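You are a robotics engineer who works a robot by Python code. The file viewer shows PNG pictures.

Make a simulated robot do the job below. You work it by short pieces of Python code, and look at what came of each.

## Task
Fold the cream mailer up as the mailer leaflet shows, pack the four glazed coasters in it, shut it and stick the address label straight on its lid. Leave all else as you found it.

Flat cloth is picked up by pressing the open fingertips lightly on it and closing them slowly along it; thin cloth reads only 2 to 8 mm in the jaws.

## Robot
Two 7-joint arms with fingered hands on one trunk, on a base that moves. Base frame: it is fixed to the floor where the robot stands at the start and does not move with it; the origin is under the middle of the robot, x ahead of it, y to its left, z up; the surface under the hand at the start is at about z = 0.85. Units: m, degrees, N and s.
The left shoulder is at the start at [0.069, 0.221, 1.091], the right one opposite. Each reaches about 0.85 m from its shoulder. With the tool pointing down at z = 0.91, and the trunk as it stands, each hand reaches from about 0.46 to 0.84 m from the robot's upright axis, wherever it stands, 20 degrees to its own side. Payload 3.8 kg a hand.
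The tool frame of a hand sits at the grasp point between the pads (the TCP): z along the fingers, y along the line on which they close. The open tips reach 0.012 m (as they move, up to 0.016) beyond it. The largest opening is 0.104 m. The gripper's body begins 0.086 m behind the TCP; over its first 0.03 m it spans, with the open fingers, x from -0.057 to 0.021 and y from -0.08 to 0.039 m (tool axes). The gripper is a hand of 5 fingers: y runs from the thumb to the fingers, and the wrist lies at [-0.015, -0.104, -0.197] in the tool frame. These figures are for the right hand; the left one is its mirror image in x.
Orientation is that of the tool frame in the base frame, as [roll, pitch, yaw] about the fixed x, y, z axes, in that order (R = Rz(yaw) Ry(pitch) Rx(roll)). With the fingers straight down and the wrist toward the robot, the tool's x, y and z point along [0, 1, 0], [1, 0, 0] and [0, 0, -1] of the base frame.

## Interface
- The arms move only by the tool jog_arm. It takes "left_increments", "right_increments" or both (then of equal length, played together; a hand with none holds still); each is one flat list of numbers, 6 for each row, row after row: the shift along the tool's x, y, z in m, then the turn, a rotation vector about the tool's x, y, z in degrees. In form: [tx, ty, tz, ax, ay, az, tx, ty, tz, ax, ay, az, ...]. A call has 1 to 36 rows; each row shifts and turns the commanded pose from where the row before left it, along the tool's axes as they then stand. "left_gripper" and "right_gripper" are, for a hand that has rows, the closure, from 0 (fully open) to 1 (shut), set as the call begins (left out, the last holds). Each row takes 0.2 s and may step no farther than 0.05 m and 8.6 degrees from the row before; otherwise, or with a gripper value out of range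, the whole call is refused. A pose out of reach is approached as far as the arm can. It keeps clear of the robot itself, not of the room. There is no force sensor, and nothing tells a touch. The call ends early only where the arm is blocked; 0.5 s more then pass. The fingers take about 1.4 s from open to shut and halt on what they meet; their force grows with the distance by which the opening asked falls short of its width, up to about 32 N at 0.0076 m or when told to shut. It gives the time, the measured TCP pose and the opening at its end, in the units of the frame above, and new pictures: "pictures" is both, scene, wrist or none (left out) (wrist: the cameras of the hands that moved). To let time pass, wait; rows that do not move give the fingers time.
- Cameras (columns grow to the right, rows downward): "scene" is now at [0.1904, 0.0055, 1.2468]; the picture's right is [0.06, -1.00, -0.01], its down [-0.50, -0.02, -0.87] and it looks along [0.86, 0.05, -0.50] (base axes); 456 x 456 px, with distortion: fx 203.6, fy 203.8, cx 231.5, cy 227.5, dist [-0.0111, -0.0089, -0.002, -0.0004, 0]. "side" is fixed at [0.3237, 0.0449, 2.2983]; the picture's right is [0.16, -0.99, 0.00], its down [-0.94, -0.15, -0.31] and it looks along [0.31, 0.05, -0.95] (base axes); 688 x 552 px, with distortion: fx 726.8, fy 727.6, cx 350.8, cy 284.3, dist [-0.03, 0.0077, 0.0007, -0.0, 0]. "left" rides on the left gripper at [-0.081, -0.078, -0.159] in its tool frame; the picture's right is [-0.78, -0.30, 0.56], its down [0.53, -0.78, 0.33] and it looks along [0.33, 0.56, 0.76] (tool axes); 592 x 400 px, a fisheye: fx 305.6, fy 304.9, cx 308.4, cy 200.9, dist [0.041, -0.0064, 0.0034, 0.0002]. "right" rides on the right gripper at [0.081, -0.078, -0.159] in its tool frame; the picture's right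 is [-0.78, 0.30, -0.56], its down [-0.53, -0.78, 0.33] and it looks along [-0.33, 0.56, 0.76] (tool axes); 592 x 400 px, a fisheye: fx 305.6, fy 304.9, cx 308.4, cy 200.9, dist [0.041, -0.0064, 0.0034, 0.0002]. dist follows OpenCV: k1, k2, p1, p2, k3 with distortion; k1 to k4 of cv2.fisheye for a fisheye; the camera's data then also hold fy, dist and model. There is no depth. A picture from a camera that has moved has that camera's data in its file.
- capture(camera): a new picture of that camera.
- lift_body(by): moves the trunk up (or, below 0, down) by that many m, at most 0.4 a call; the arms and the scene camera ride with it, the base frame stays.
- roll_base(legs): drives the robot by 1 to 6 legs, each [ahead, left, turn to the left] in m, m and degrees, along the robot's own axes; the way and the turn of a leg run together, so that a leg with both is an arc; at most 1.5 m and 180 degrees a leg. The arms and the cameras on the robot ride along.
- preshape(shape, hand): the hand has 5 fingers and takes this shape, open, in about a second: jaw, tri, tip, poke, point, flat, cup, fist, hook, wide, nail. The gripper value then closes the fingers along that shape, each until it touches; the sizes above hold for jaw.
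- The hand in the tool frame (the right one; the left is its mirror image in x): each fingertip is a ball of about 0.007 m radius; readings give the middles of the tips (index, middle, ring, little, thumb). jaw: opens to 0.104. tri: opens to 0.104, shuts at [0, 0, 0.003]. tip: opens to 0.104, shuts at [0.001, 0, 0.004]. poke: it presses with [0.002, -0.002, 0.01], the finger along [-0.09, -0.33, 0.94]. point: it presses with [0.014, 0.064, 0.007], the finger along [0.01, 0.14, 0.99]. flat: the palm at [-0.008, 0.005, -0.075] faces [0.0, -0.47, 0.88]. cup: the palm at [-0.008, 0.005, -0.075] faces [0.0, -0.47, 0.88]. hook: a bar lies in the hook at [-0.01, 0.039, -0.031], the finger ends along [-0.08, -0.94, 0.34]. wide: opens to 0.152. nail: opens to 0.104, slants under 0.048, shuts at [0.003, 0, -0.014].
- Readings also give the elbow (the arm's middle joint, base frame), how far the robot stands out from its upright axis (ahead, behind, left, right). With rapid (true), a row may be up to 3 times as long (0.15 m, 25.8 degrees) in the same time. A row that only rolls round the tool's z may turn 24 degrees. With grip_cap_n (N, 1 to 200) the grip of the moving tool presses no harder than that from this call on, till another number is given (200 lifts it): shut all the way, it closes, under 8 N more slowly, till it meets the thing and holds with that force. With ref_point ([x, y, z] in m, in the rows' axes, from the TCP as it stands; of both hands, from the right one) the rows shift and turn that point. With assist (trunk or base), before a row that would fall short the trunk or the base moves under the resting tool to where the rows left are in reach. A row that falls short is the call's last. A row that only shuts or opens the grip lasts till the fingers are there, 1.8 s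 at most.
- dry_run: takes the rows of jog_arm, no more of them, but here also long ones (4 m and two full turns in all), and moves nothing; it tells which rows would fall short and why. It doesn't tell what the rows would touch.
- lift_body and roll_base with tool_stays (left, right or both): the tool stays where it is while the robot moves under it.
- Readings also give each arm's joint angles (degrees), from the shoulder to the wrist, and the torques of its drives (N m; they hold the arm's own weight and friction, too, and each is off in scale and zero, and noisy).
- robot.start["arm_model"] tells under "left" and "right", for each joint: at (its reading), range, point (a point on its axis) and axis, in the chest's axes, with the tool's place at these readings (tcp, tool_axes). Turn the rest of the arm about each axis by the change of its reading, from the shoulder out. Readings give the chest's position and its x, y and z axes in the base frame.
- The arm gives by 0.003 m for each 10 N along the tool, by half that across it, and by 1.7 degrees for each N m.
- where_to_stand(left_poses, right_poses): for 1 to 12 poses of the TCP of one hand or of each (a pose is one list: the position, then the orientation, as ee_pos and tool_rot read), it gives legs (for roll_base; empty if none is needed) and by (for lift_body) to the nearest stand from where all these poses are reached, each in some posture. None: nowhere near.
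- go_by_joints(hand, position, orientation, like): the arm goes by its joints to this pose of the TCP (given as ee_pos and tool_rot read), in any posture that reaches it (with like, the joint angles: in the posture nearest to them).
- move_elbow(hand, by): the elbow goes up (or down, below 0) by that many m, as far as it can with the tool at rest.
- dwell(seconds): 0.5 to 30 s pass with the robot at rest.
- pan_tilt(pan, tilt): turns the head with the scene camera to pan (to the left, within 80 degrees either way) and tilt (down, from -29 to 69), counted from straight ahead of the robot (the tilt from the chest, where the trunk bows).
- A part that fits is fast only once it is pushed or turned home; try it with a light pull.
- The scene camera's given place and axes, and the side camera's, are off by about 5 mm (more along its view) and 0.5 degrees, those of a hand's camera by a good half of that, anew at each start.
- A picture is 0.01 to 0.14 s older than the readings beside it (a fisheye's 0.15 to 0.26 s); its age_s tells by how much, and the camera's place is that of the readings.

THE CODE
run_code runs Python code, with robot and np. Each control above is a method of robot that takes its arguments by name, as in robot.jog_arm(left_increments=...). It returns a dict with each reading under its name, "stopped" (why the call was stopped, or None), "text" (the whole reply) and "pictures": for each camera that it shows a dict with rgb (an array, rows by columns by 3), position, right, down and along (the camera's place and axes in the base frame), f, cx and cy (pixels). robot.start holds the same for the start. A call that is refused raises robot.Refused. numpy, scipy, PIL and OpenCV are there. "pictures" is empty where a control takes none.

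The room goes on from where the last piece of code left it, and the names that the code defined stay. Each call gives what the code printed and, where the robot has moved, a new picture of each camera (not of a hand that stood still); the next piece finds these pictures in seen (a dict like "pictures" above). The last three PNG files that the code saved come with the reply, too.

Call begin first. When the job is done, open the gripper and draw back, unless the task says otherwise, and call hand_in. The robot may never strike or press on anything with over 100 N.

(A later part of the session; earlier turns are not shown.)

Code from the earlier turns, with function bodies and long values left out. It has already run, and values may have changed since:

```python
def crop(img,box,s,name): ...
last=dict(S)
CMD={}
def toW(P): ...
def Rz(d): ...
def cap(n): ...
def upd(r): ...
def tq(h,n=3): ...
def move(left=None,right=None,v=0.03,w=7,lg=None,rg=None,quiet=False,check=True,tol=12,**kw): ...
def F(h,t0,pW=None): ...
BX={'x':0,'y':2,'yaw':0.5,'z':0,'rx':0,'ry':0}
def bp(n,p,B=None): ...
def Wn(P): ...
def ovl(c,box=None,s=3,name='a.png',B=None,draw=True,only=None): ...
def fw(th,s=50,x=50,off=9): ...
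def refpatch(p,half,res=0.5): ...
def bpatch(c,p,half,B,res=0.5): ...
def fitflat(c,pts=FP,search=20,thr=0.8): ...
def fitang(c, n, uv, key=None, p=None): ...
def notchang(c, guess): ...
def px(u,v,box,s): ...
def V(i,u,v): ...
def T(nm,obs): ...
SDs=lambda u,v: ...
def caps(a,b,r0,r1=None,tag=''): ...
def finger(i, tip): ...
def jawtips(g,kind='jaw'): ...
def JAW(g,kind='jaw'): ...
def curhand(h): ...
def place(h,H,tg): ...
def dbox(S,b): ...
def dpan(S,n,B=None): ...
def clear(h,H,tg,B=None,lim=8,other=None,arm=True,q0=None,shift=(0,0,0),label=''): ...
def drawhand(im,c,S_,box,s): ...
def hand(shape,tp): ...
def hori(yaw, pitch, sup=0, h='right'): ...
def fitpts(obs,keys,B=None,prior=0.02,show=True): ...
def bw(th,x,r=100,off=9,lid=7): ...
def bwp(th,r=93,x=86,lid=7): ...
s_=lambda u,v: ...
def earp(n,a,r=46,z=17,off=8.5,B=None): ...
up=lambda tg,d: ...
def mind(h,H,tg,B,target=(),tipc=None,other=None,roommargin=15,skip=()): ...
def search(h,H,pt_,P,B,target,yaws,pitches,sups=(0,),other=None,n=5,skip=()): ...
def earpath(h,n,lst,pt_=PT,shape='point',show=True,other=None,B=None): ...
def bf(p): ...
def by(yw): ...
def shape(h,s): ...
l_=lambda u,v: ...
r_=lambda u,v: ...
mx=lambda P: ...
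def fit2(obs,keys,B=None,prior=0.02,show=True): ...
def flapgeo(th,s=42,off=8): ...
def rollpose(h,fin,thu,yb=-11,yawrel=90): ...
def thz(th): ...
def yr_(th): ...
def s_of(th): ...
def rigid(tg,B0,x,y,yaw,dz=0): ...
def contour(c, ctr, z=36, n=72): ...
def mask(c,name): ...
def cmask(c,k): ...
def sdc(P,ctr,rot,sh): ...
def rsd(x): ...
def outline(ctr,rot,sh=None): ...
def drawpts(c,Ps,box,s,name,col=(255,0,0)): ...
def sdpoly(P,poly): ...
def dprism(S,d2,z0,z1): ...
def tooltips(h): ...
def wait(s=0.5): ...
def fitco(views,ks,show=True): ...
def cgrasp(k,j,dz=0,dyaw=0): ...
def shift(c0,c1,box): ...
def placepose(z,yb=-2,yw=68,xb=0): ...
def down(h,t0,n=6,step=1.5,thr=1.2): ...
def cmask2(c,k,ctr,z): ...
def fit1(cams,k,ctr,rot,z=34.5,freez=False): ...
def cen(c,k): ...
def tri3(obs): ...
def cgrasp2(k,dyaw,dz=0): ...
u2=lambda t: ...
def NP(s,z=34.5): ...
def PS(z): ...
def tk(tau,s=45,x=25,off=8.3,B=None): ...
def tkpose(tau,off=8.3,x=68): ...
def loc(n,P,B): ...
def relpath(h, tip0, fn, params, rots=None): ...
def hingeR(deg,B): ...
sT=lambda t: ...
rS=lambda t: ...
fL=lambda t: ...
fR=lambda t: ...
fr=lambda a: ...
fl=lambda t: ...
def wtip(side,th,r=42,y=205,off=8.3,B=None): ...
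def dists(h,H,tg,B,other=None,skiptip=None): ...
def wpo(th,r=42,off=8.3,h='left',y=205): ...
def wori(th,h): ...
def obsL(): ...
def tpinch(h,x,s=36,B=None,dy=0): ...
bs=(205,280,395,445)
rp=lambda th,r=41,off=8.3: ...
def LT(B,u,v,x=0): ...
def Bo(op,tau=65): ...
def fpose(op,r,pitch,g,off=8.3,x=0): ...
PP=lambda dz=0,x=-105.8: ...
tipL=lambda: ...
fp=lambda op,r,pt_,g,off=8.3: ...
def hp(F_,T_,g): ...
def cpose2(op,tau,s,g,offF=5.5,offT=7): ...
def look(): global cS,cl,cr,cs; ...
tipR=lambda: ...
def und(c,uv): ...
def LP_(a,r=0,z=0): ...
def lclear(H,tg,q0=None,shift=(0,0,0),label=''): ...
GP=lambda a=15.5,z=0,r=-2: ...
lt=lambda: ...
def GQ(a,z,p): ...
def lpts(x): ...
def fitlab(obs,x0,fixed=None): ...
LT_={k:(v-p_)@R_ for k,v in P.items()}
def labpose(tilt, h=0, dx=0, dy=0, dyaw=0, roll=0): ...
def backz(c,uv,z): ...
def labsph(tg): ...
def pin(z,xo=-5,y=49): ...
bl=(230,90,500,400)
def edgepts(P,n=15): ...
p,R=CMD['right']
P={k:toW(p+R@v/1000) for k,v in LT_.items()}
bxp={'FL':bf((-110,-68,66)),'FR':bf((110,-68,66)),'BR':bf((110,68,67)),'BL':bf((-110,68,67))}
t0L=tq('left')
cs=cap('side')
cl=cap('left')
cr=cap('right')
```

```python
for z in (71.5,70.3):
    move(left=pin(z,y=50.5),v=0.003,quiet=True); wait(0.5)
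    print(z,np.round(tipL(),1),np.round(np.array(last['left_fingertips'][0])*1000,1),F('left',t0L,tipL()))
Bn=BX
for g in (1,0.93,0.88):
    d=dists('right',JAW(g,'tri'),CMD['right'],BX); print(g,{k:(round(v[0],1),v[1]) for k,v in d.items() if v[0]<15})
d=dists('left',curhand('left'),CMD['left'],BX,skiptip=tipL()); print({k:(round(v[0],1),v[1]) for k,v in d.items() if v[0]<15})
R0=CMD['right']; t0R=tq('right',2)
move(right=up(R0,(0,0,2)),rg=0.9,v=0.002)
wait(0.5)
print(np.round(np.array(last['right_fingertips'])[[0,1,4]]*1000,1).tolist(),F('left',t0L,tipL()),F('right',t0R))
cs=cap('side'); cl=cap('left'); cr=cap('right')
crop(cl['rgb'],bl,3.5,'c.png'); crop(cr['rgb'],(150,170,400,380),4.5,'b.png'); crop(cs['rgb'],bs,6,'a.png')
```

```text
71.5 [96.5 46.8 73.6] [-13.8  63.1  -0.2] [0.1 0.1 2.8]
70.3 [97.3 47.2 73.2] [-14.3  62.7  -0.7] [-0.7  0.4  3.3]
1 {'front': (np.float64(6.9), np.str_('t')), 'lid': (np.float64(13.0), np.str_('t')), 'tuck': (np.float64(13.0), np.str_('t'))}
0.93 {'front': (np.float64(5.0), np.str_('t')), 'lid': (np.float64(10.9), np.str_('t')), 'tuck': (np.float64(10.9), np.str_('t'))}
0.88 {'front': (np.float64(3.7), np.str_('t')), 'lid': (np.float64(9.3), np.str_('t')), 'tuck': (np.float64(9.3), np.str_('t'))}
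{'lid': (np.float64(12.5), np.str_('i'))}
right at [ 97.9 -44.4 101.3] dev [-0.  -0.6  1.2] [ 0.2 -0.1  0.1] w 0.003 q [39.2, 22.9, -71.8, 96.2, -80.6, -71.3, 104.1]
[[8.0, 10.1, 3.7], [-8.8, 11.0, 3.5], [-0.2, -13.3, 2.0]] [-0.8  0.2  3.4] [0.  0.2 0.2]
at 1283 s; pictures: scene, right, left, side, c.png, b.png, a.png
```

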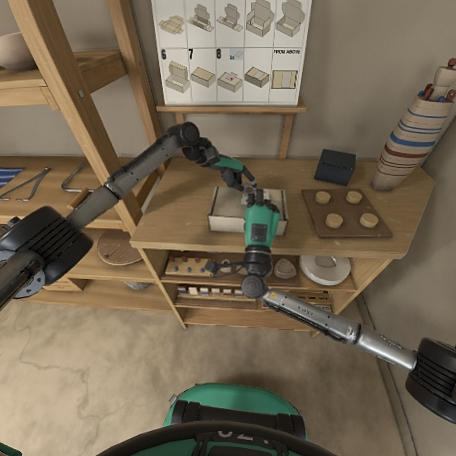

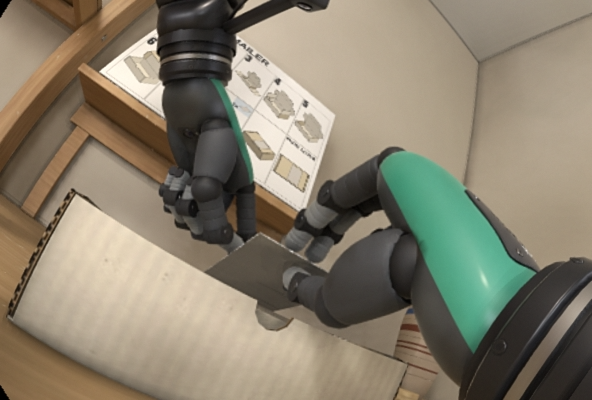

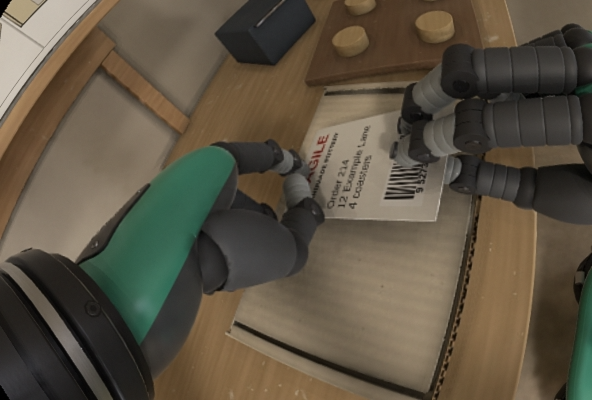

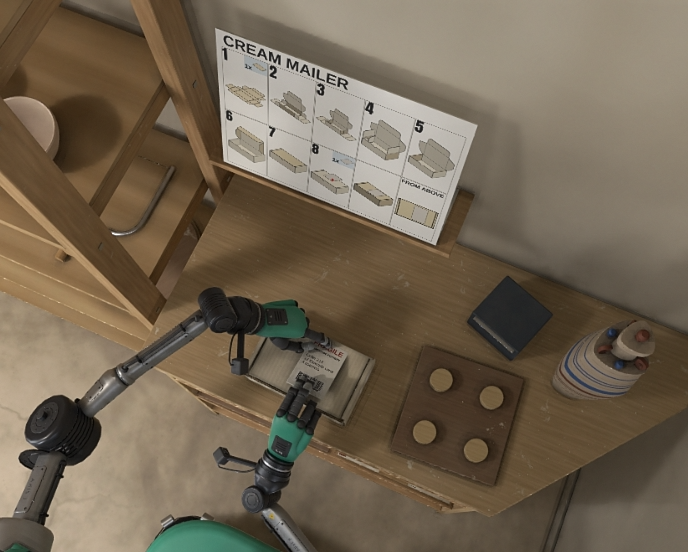

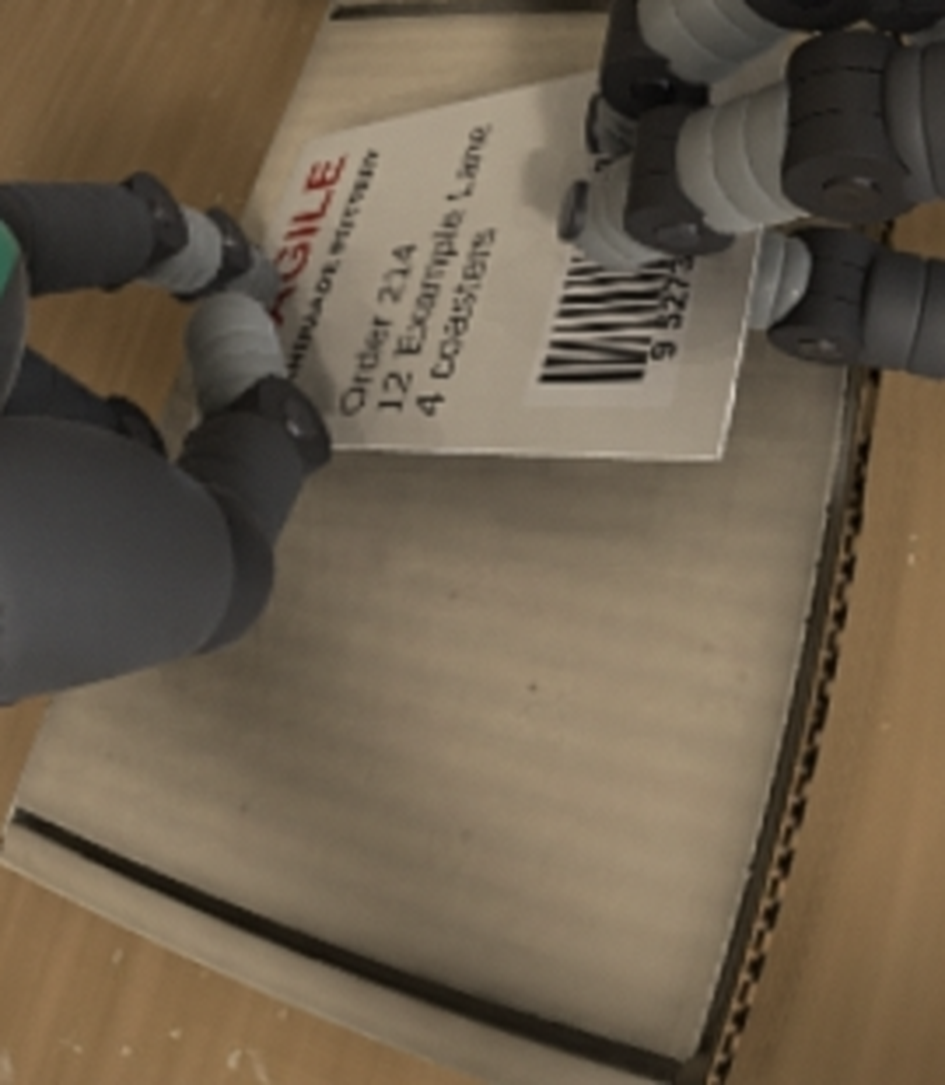

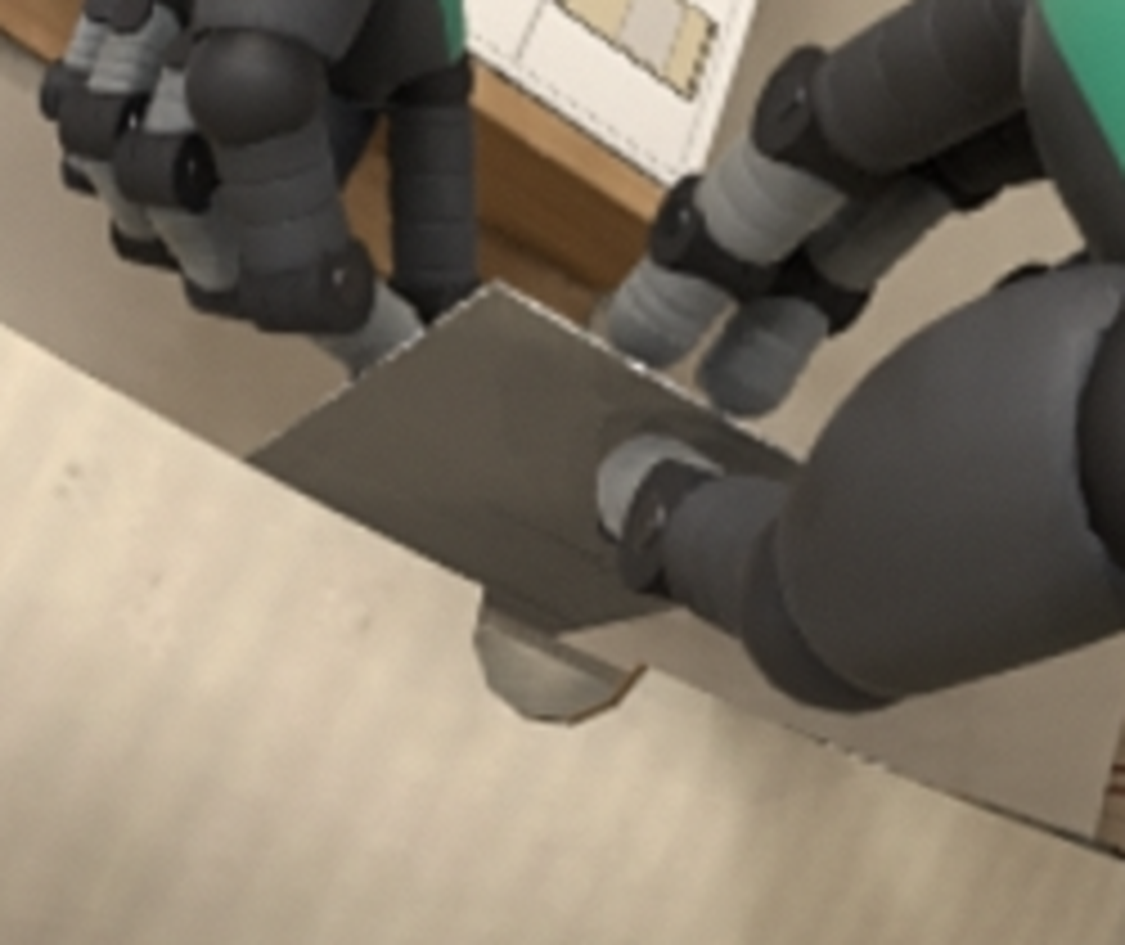

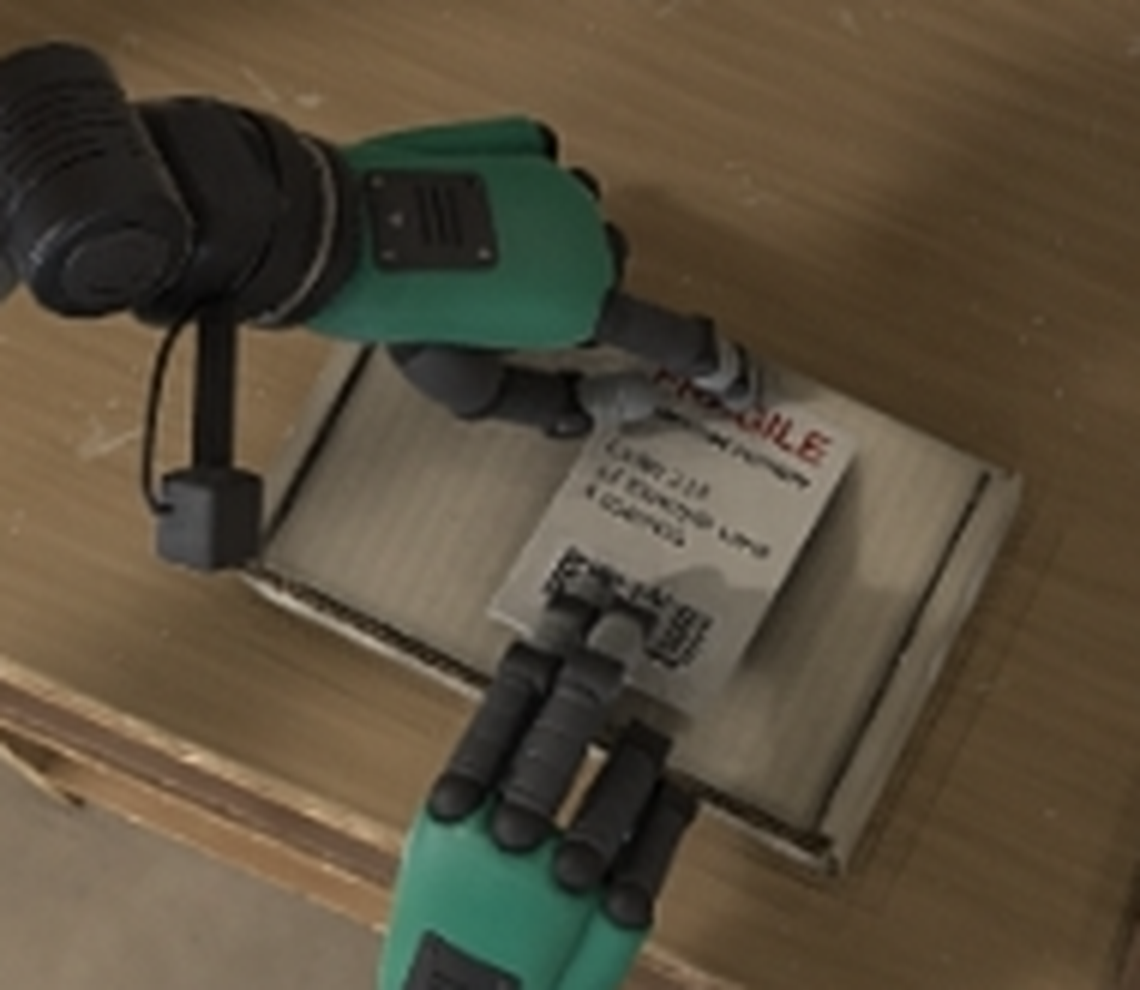

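```python
R1=CMD['right']; ey=Rz(BX['yaw'])@np.array([0,1.,0])
HRo=curhand('right')
for s,dz in ((0,0),(8,-1),(16,-3),(24,-5),(34,-5)):
    d=dists('right',HRo,up(R1,-s*ey+[0,0,dz]),BX); print(s,{k:(round(float(v[0]),1),str(v[1])) for k,v in d.items() if v[0]<15})
move(right=[up(R1,-8*ey+[0,0,-1]),up(R1,-15*ey+[0,0,-2.5])],v=0.003)
print(F('left',t0L,tipL()),F('right',t0R))
wait(0.5)
cs=cap('side'); cl=cap('left'); cr=cap('right')
crop(cl['rgb'],bl,3.5,'c.png'); crop(cr['rgb'],(150,170,400,380),4.5,'b.png'); crop(cs['rgb'],bs,6,'a.png')
```

```text
0 {'front': (6.0, 't'), 'lid': (11.7, 't'), 'tuck': (11.7, 't')}
8 {'front': (7.9, 't'), 'lid': (13.3, 't'), 'tuck': (13.3, 't')}
16 {'front': (8.0, 't'), 'lid': (12.0, 't'), 'tuck': (12.0, 't')}
24 {'front': (6.6, 't'), 'lid': (10.6, 't'), 'tuck': (10.6, 't')}
34 {'front': (8.0, 't'), 'lid': (14.4, 't'), 'tuck': (14.4, 't')}
right at [ 96.4 -56.7  95.9] dev [-1.3  2.1 -1.7] [ 0.2 -0.1 -0. ] w 0.0101 q [37.7, 23.7, -72.4, 98.0, -81.6, -72.5, 103.6]
[-0.4  0.2  3.5] [-0.3  1.2 -0. ]
at 1285 s; pictures: scene, right, left, side, c.png, b.png, a.png
```

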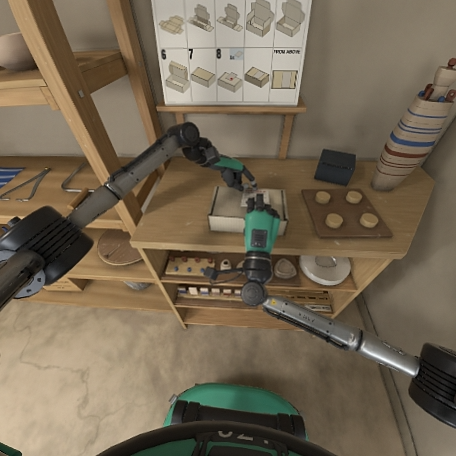

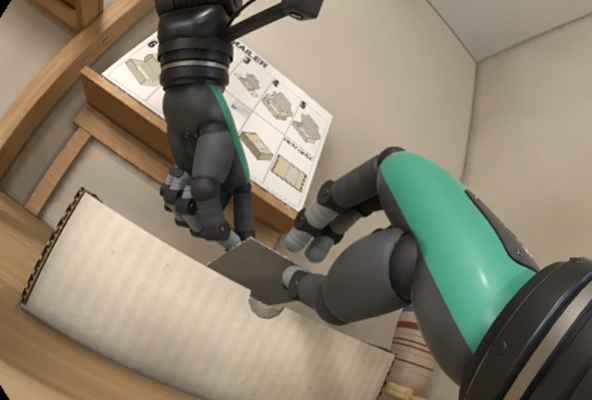

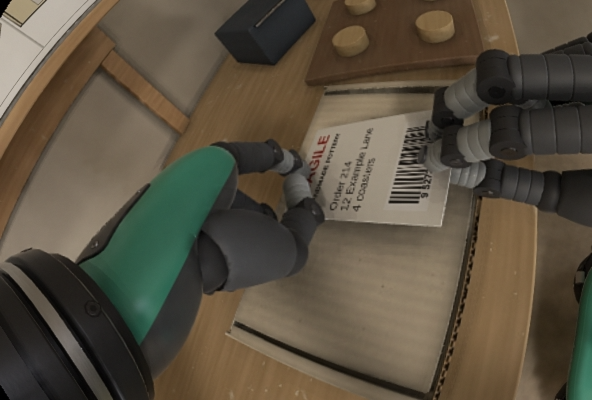

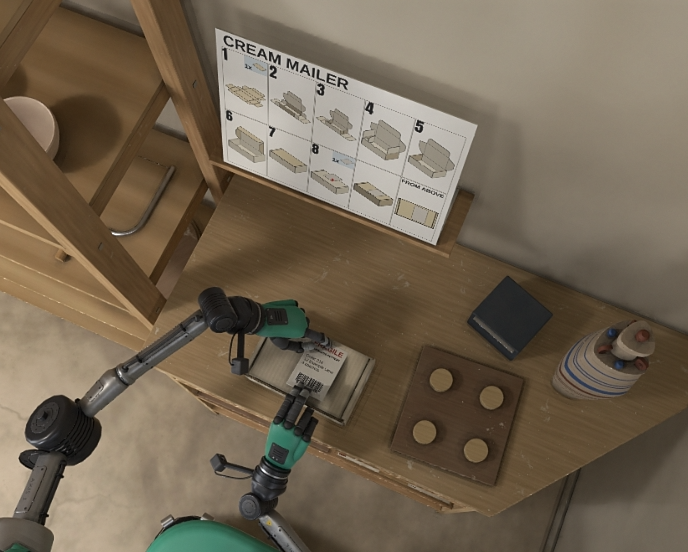

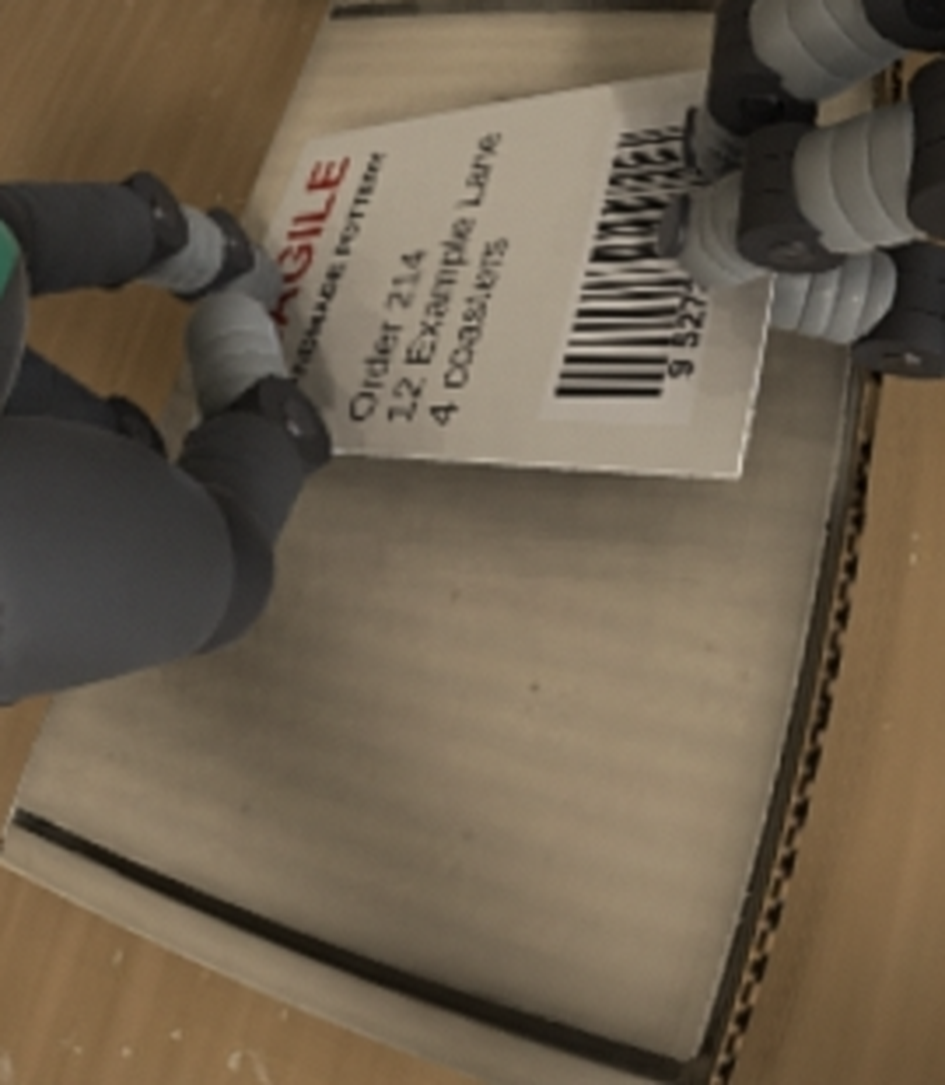

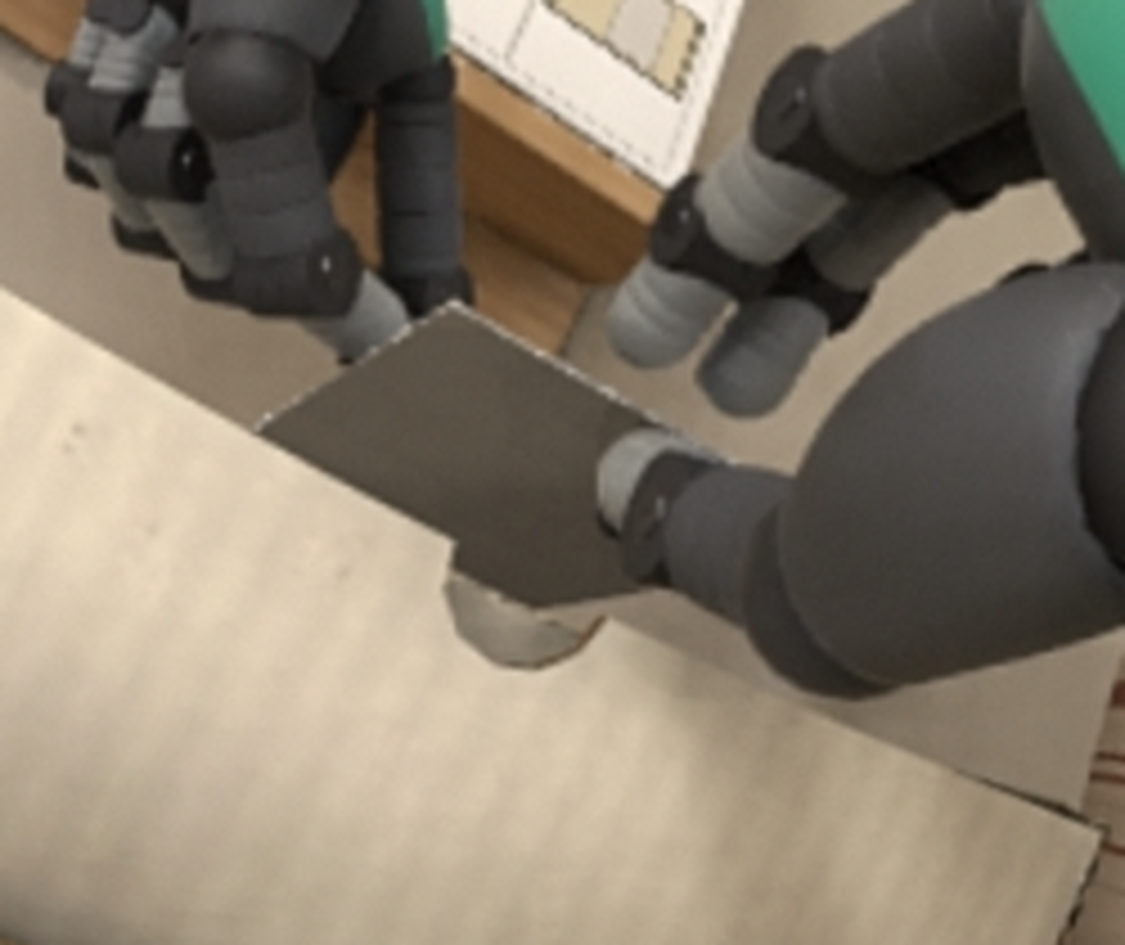

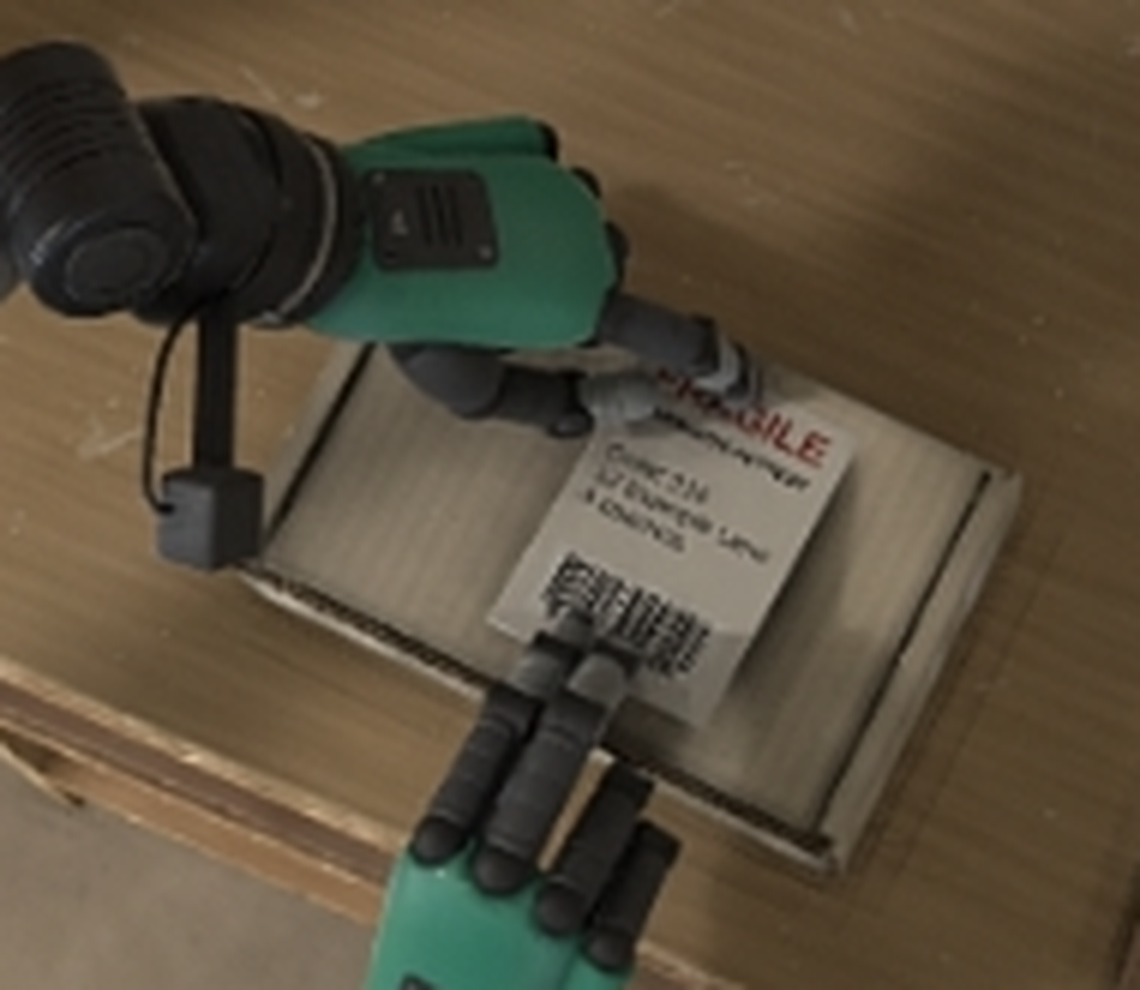

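```python
move(right=[up(R1,-24*ey+[0,0,-4]),up(R1,-34*ey+[0,0,-4])],v=0.002)
print(np.round(tipL(),1),F('left',t0L,tipL()),F('right',t0R))
wait(0.5)
cs=cap('side'); cl=cap('left'); cr=cap('right')
crop(cl['rgb'],bl,3.5,'c.png'); crop(cr['rgb'],(150,170,400,380),4.5,'b.png'); crop(cs['rgb'],bs,6,'a.png')
```

```text
right at [ 94.5 -76.8  94.9] dev [-2.8  1.  -1.2] [ 0.2 -0.1  0.1] w 0.0126 q [35.7, 24.5, -73.2, 100.9, -82.9, -74.0, 102.1]
[95.3 47.4 71.2] [-0.5  0.1  1.8] [0.3 1.7 0.6]
at 1288 s; pictures: scene, right, left, side, c.png, b.png, a.png
```

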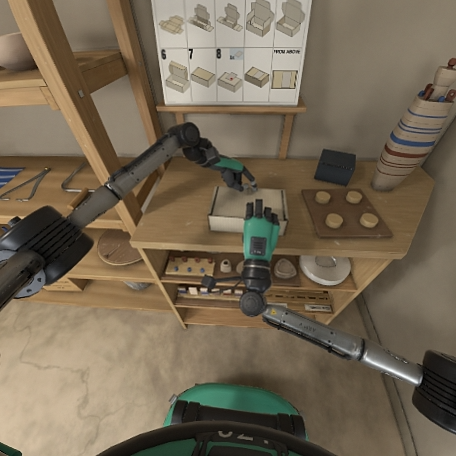

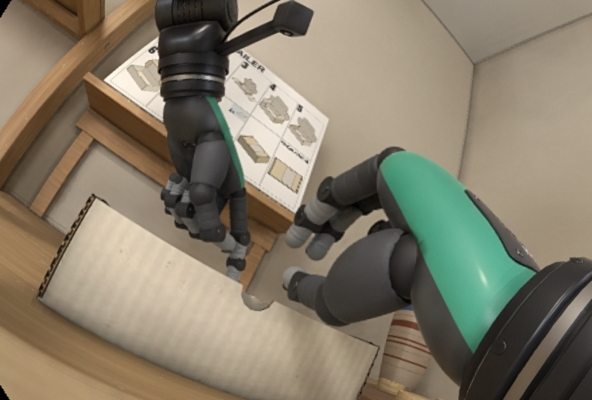

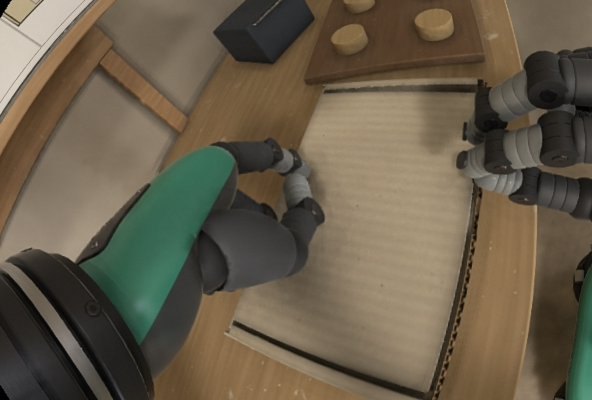

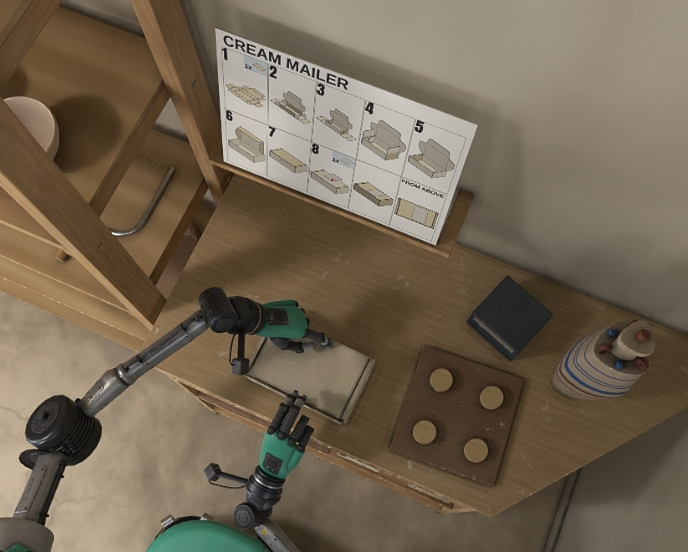

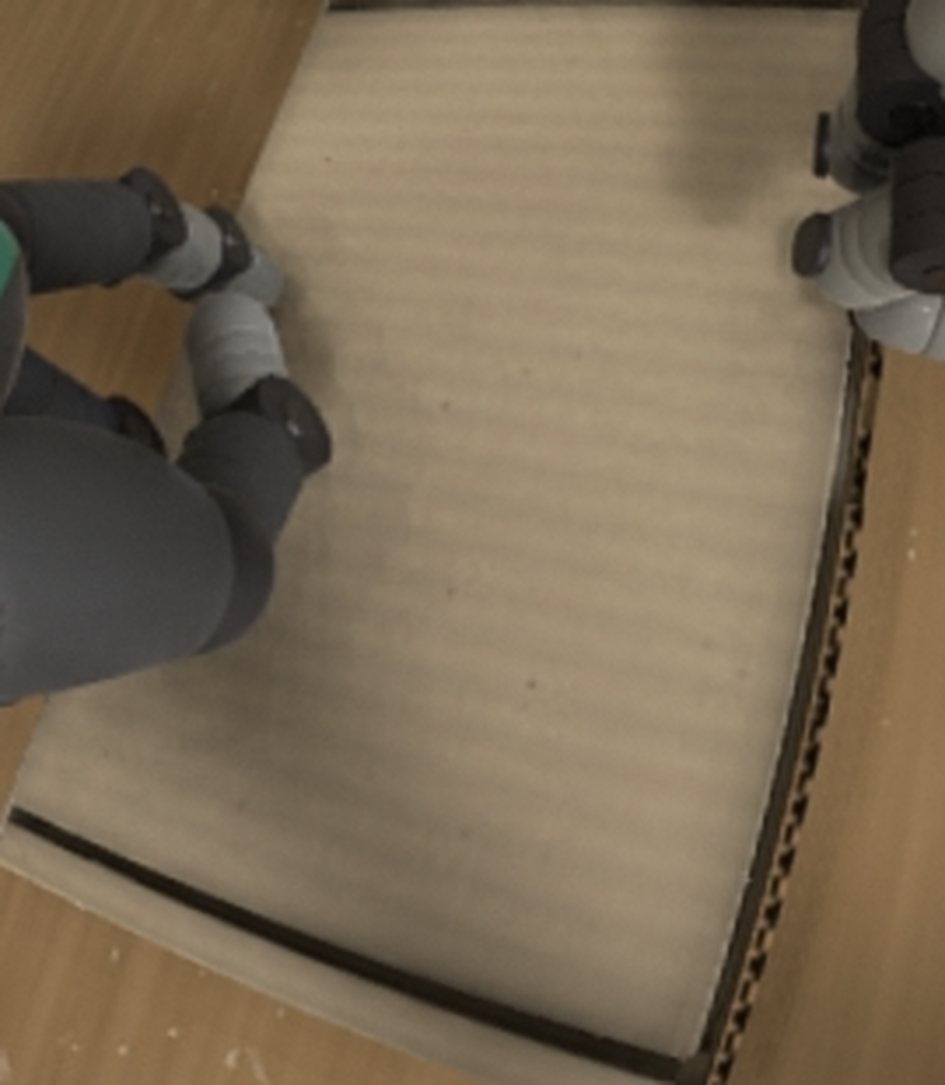

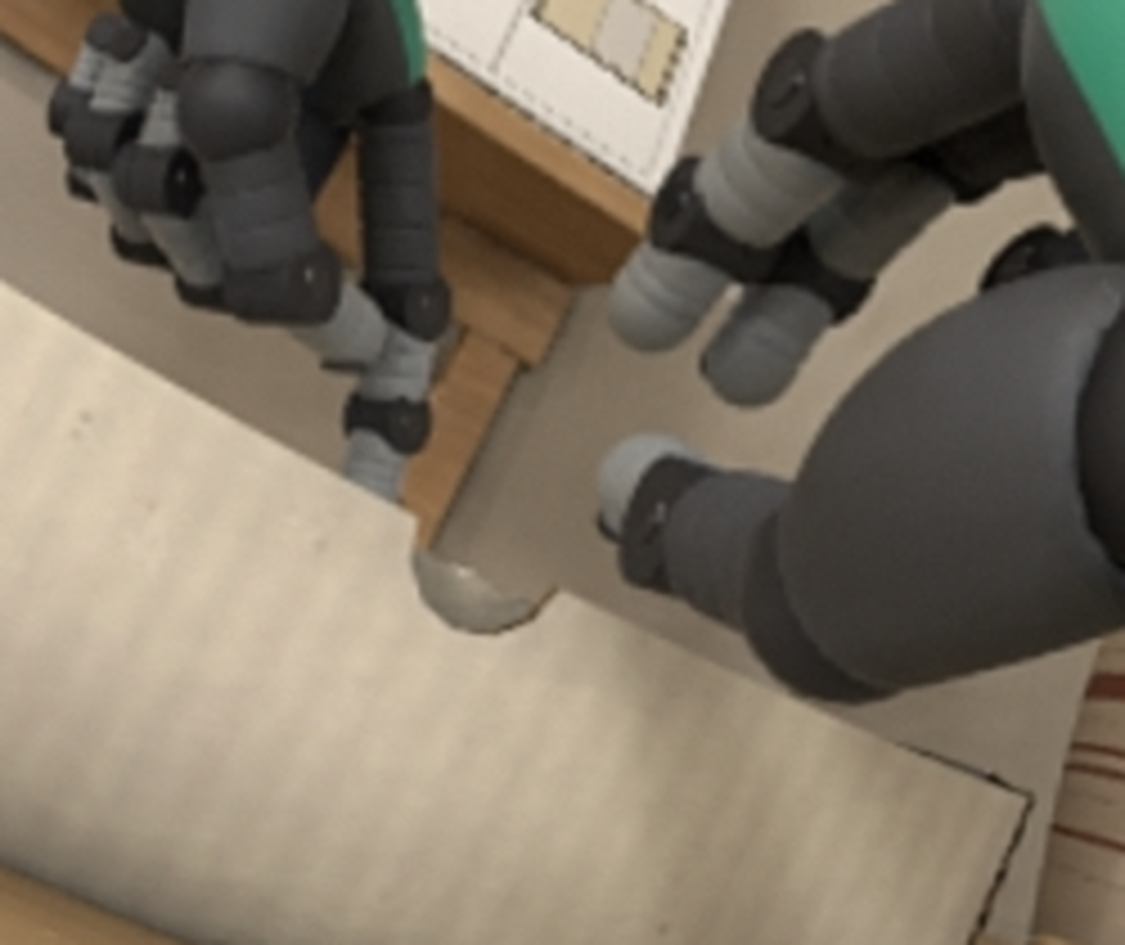

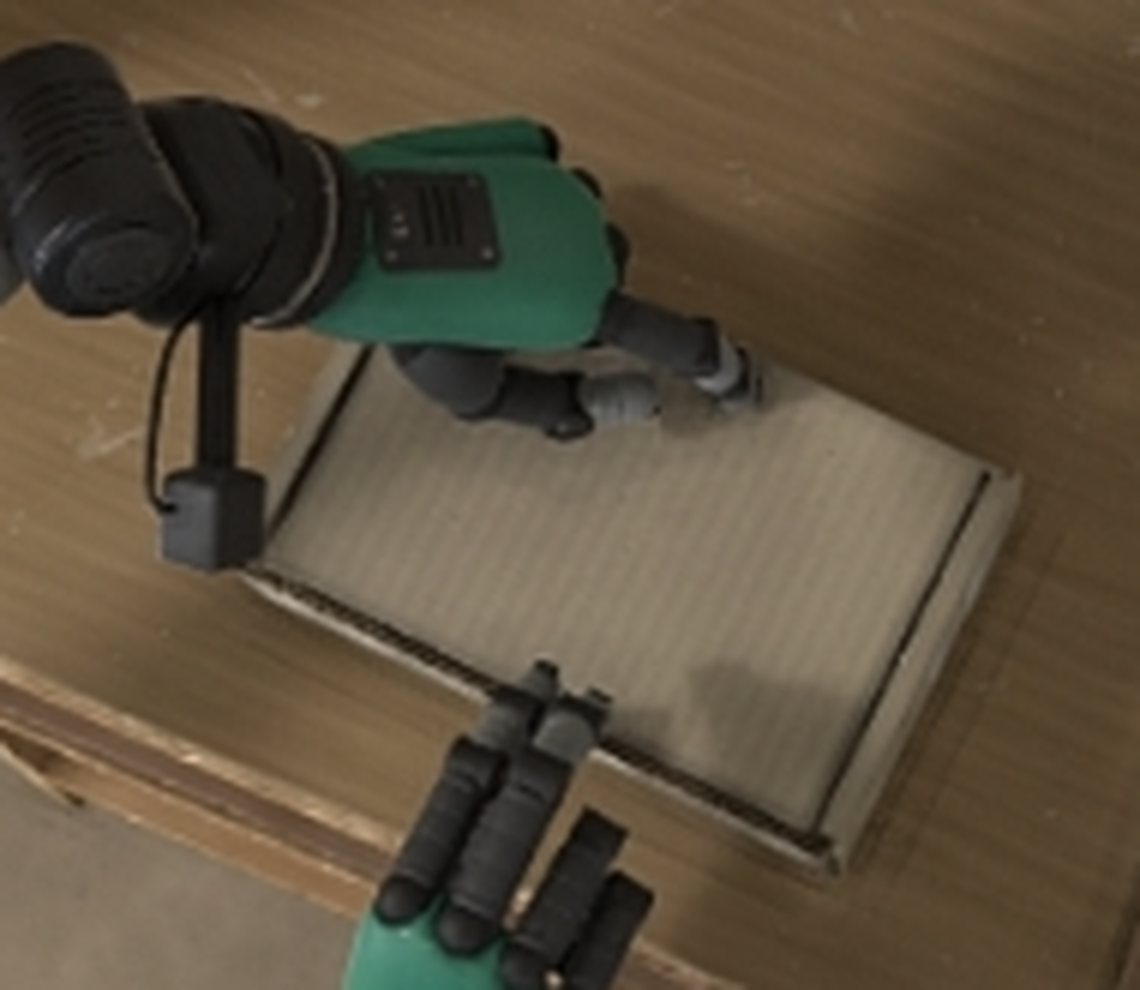

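```python
wait(1.0)
print(np.round(tipL(),1),F('left',t0L,tipL()),np.array(last['left_fingertips'][0])*1000)
cs=cap('side'); cl=cap('left'); cr=cap('right'); cS=cap('scene')
crop(cs['rgb'],(0,0,688,552),2,'a.png'); crop(cS['rgb'],(0,0,456,456),2.6,'b.png')
g=cl['rgb'][70:400,220:500].astype(float); g=np.clip((g-90)*2.6,0,255).astype(np.uint8); crop(g,(0,0,280,330),3.5,'c.png')
```

```text
[95.4 47.5 71.1] [-0.4 -0.2  1.8] [-13.8  62.   -0.2]
at 1289 s; pictures: scene, side, a.png, b.png, c.png
```

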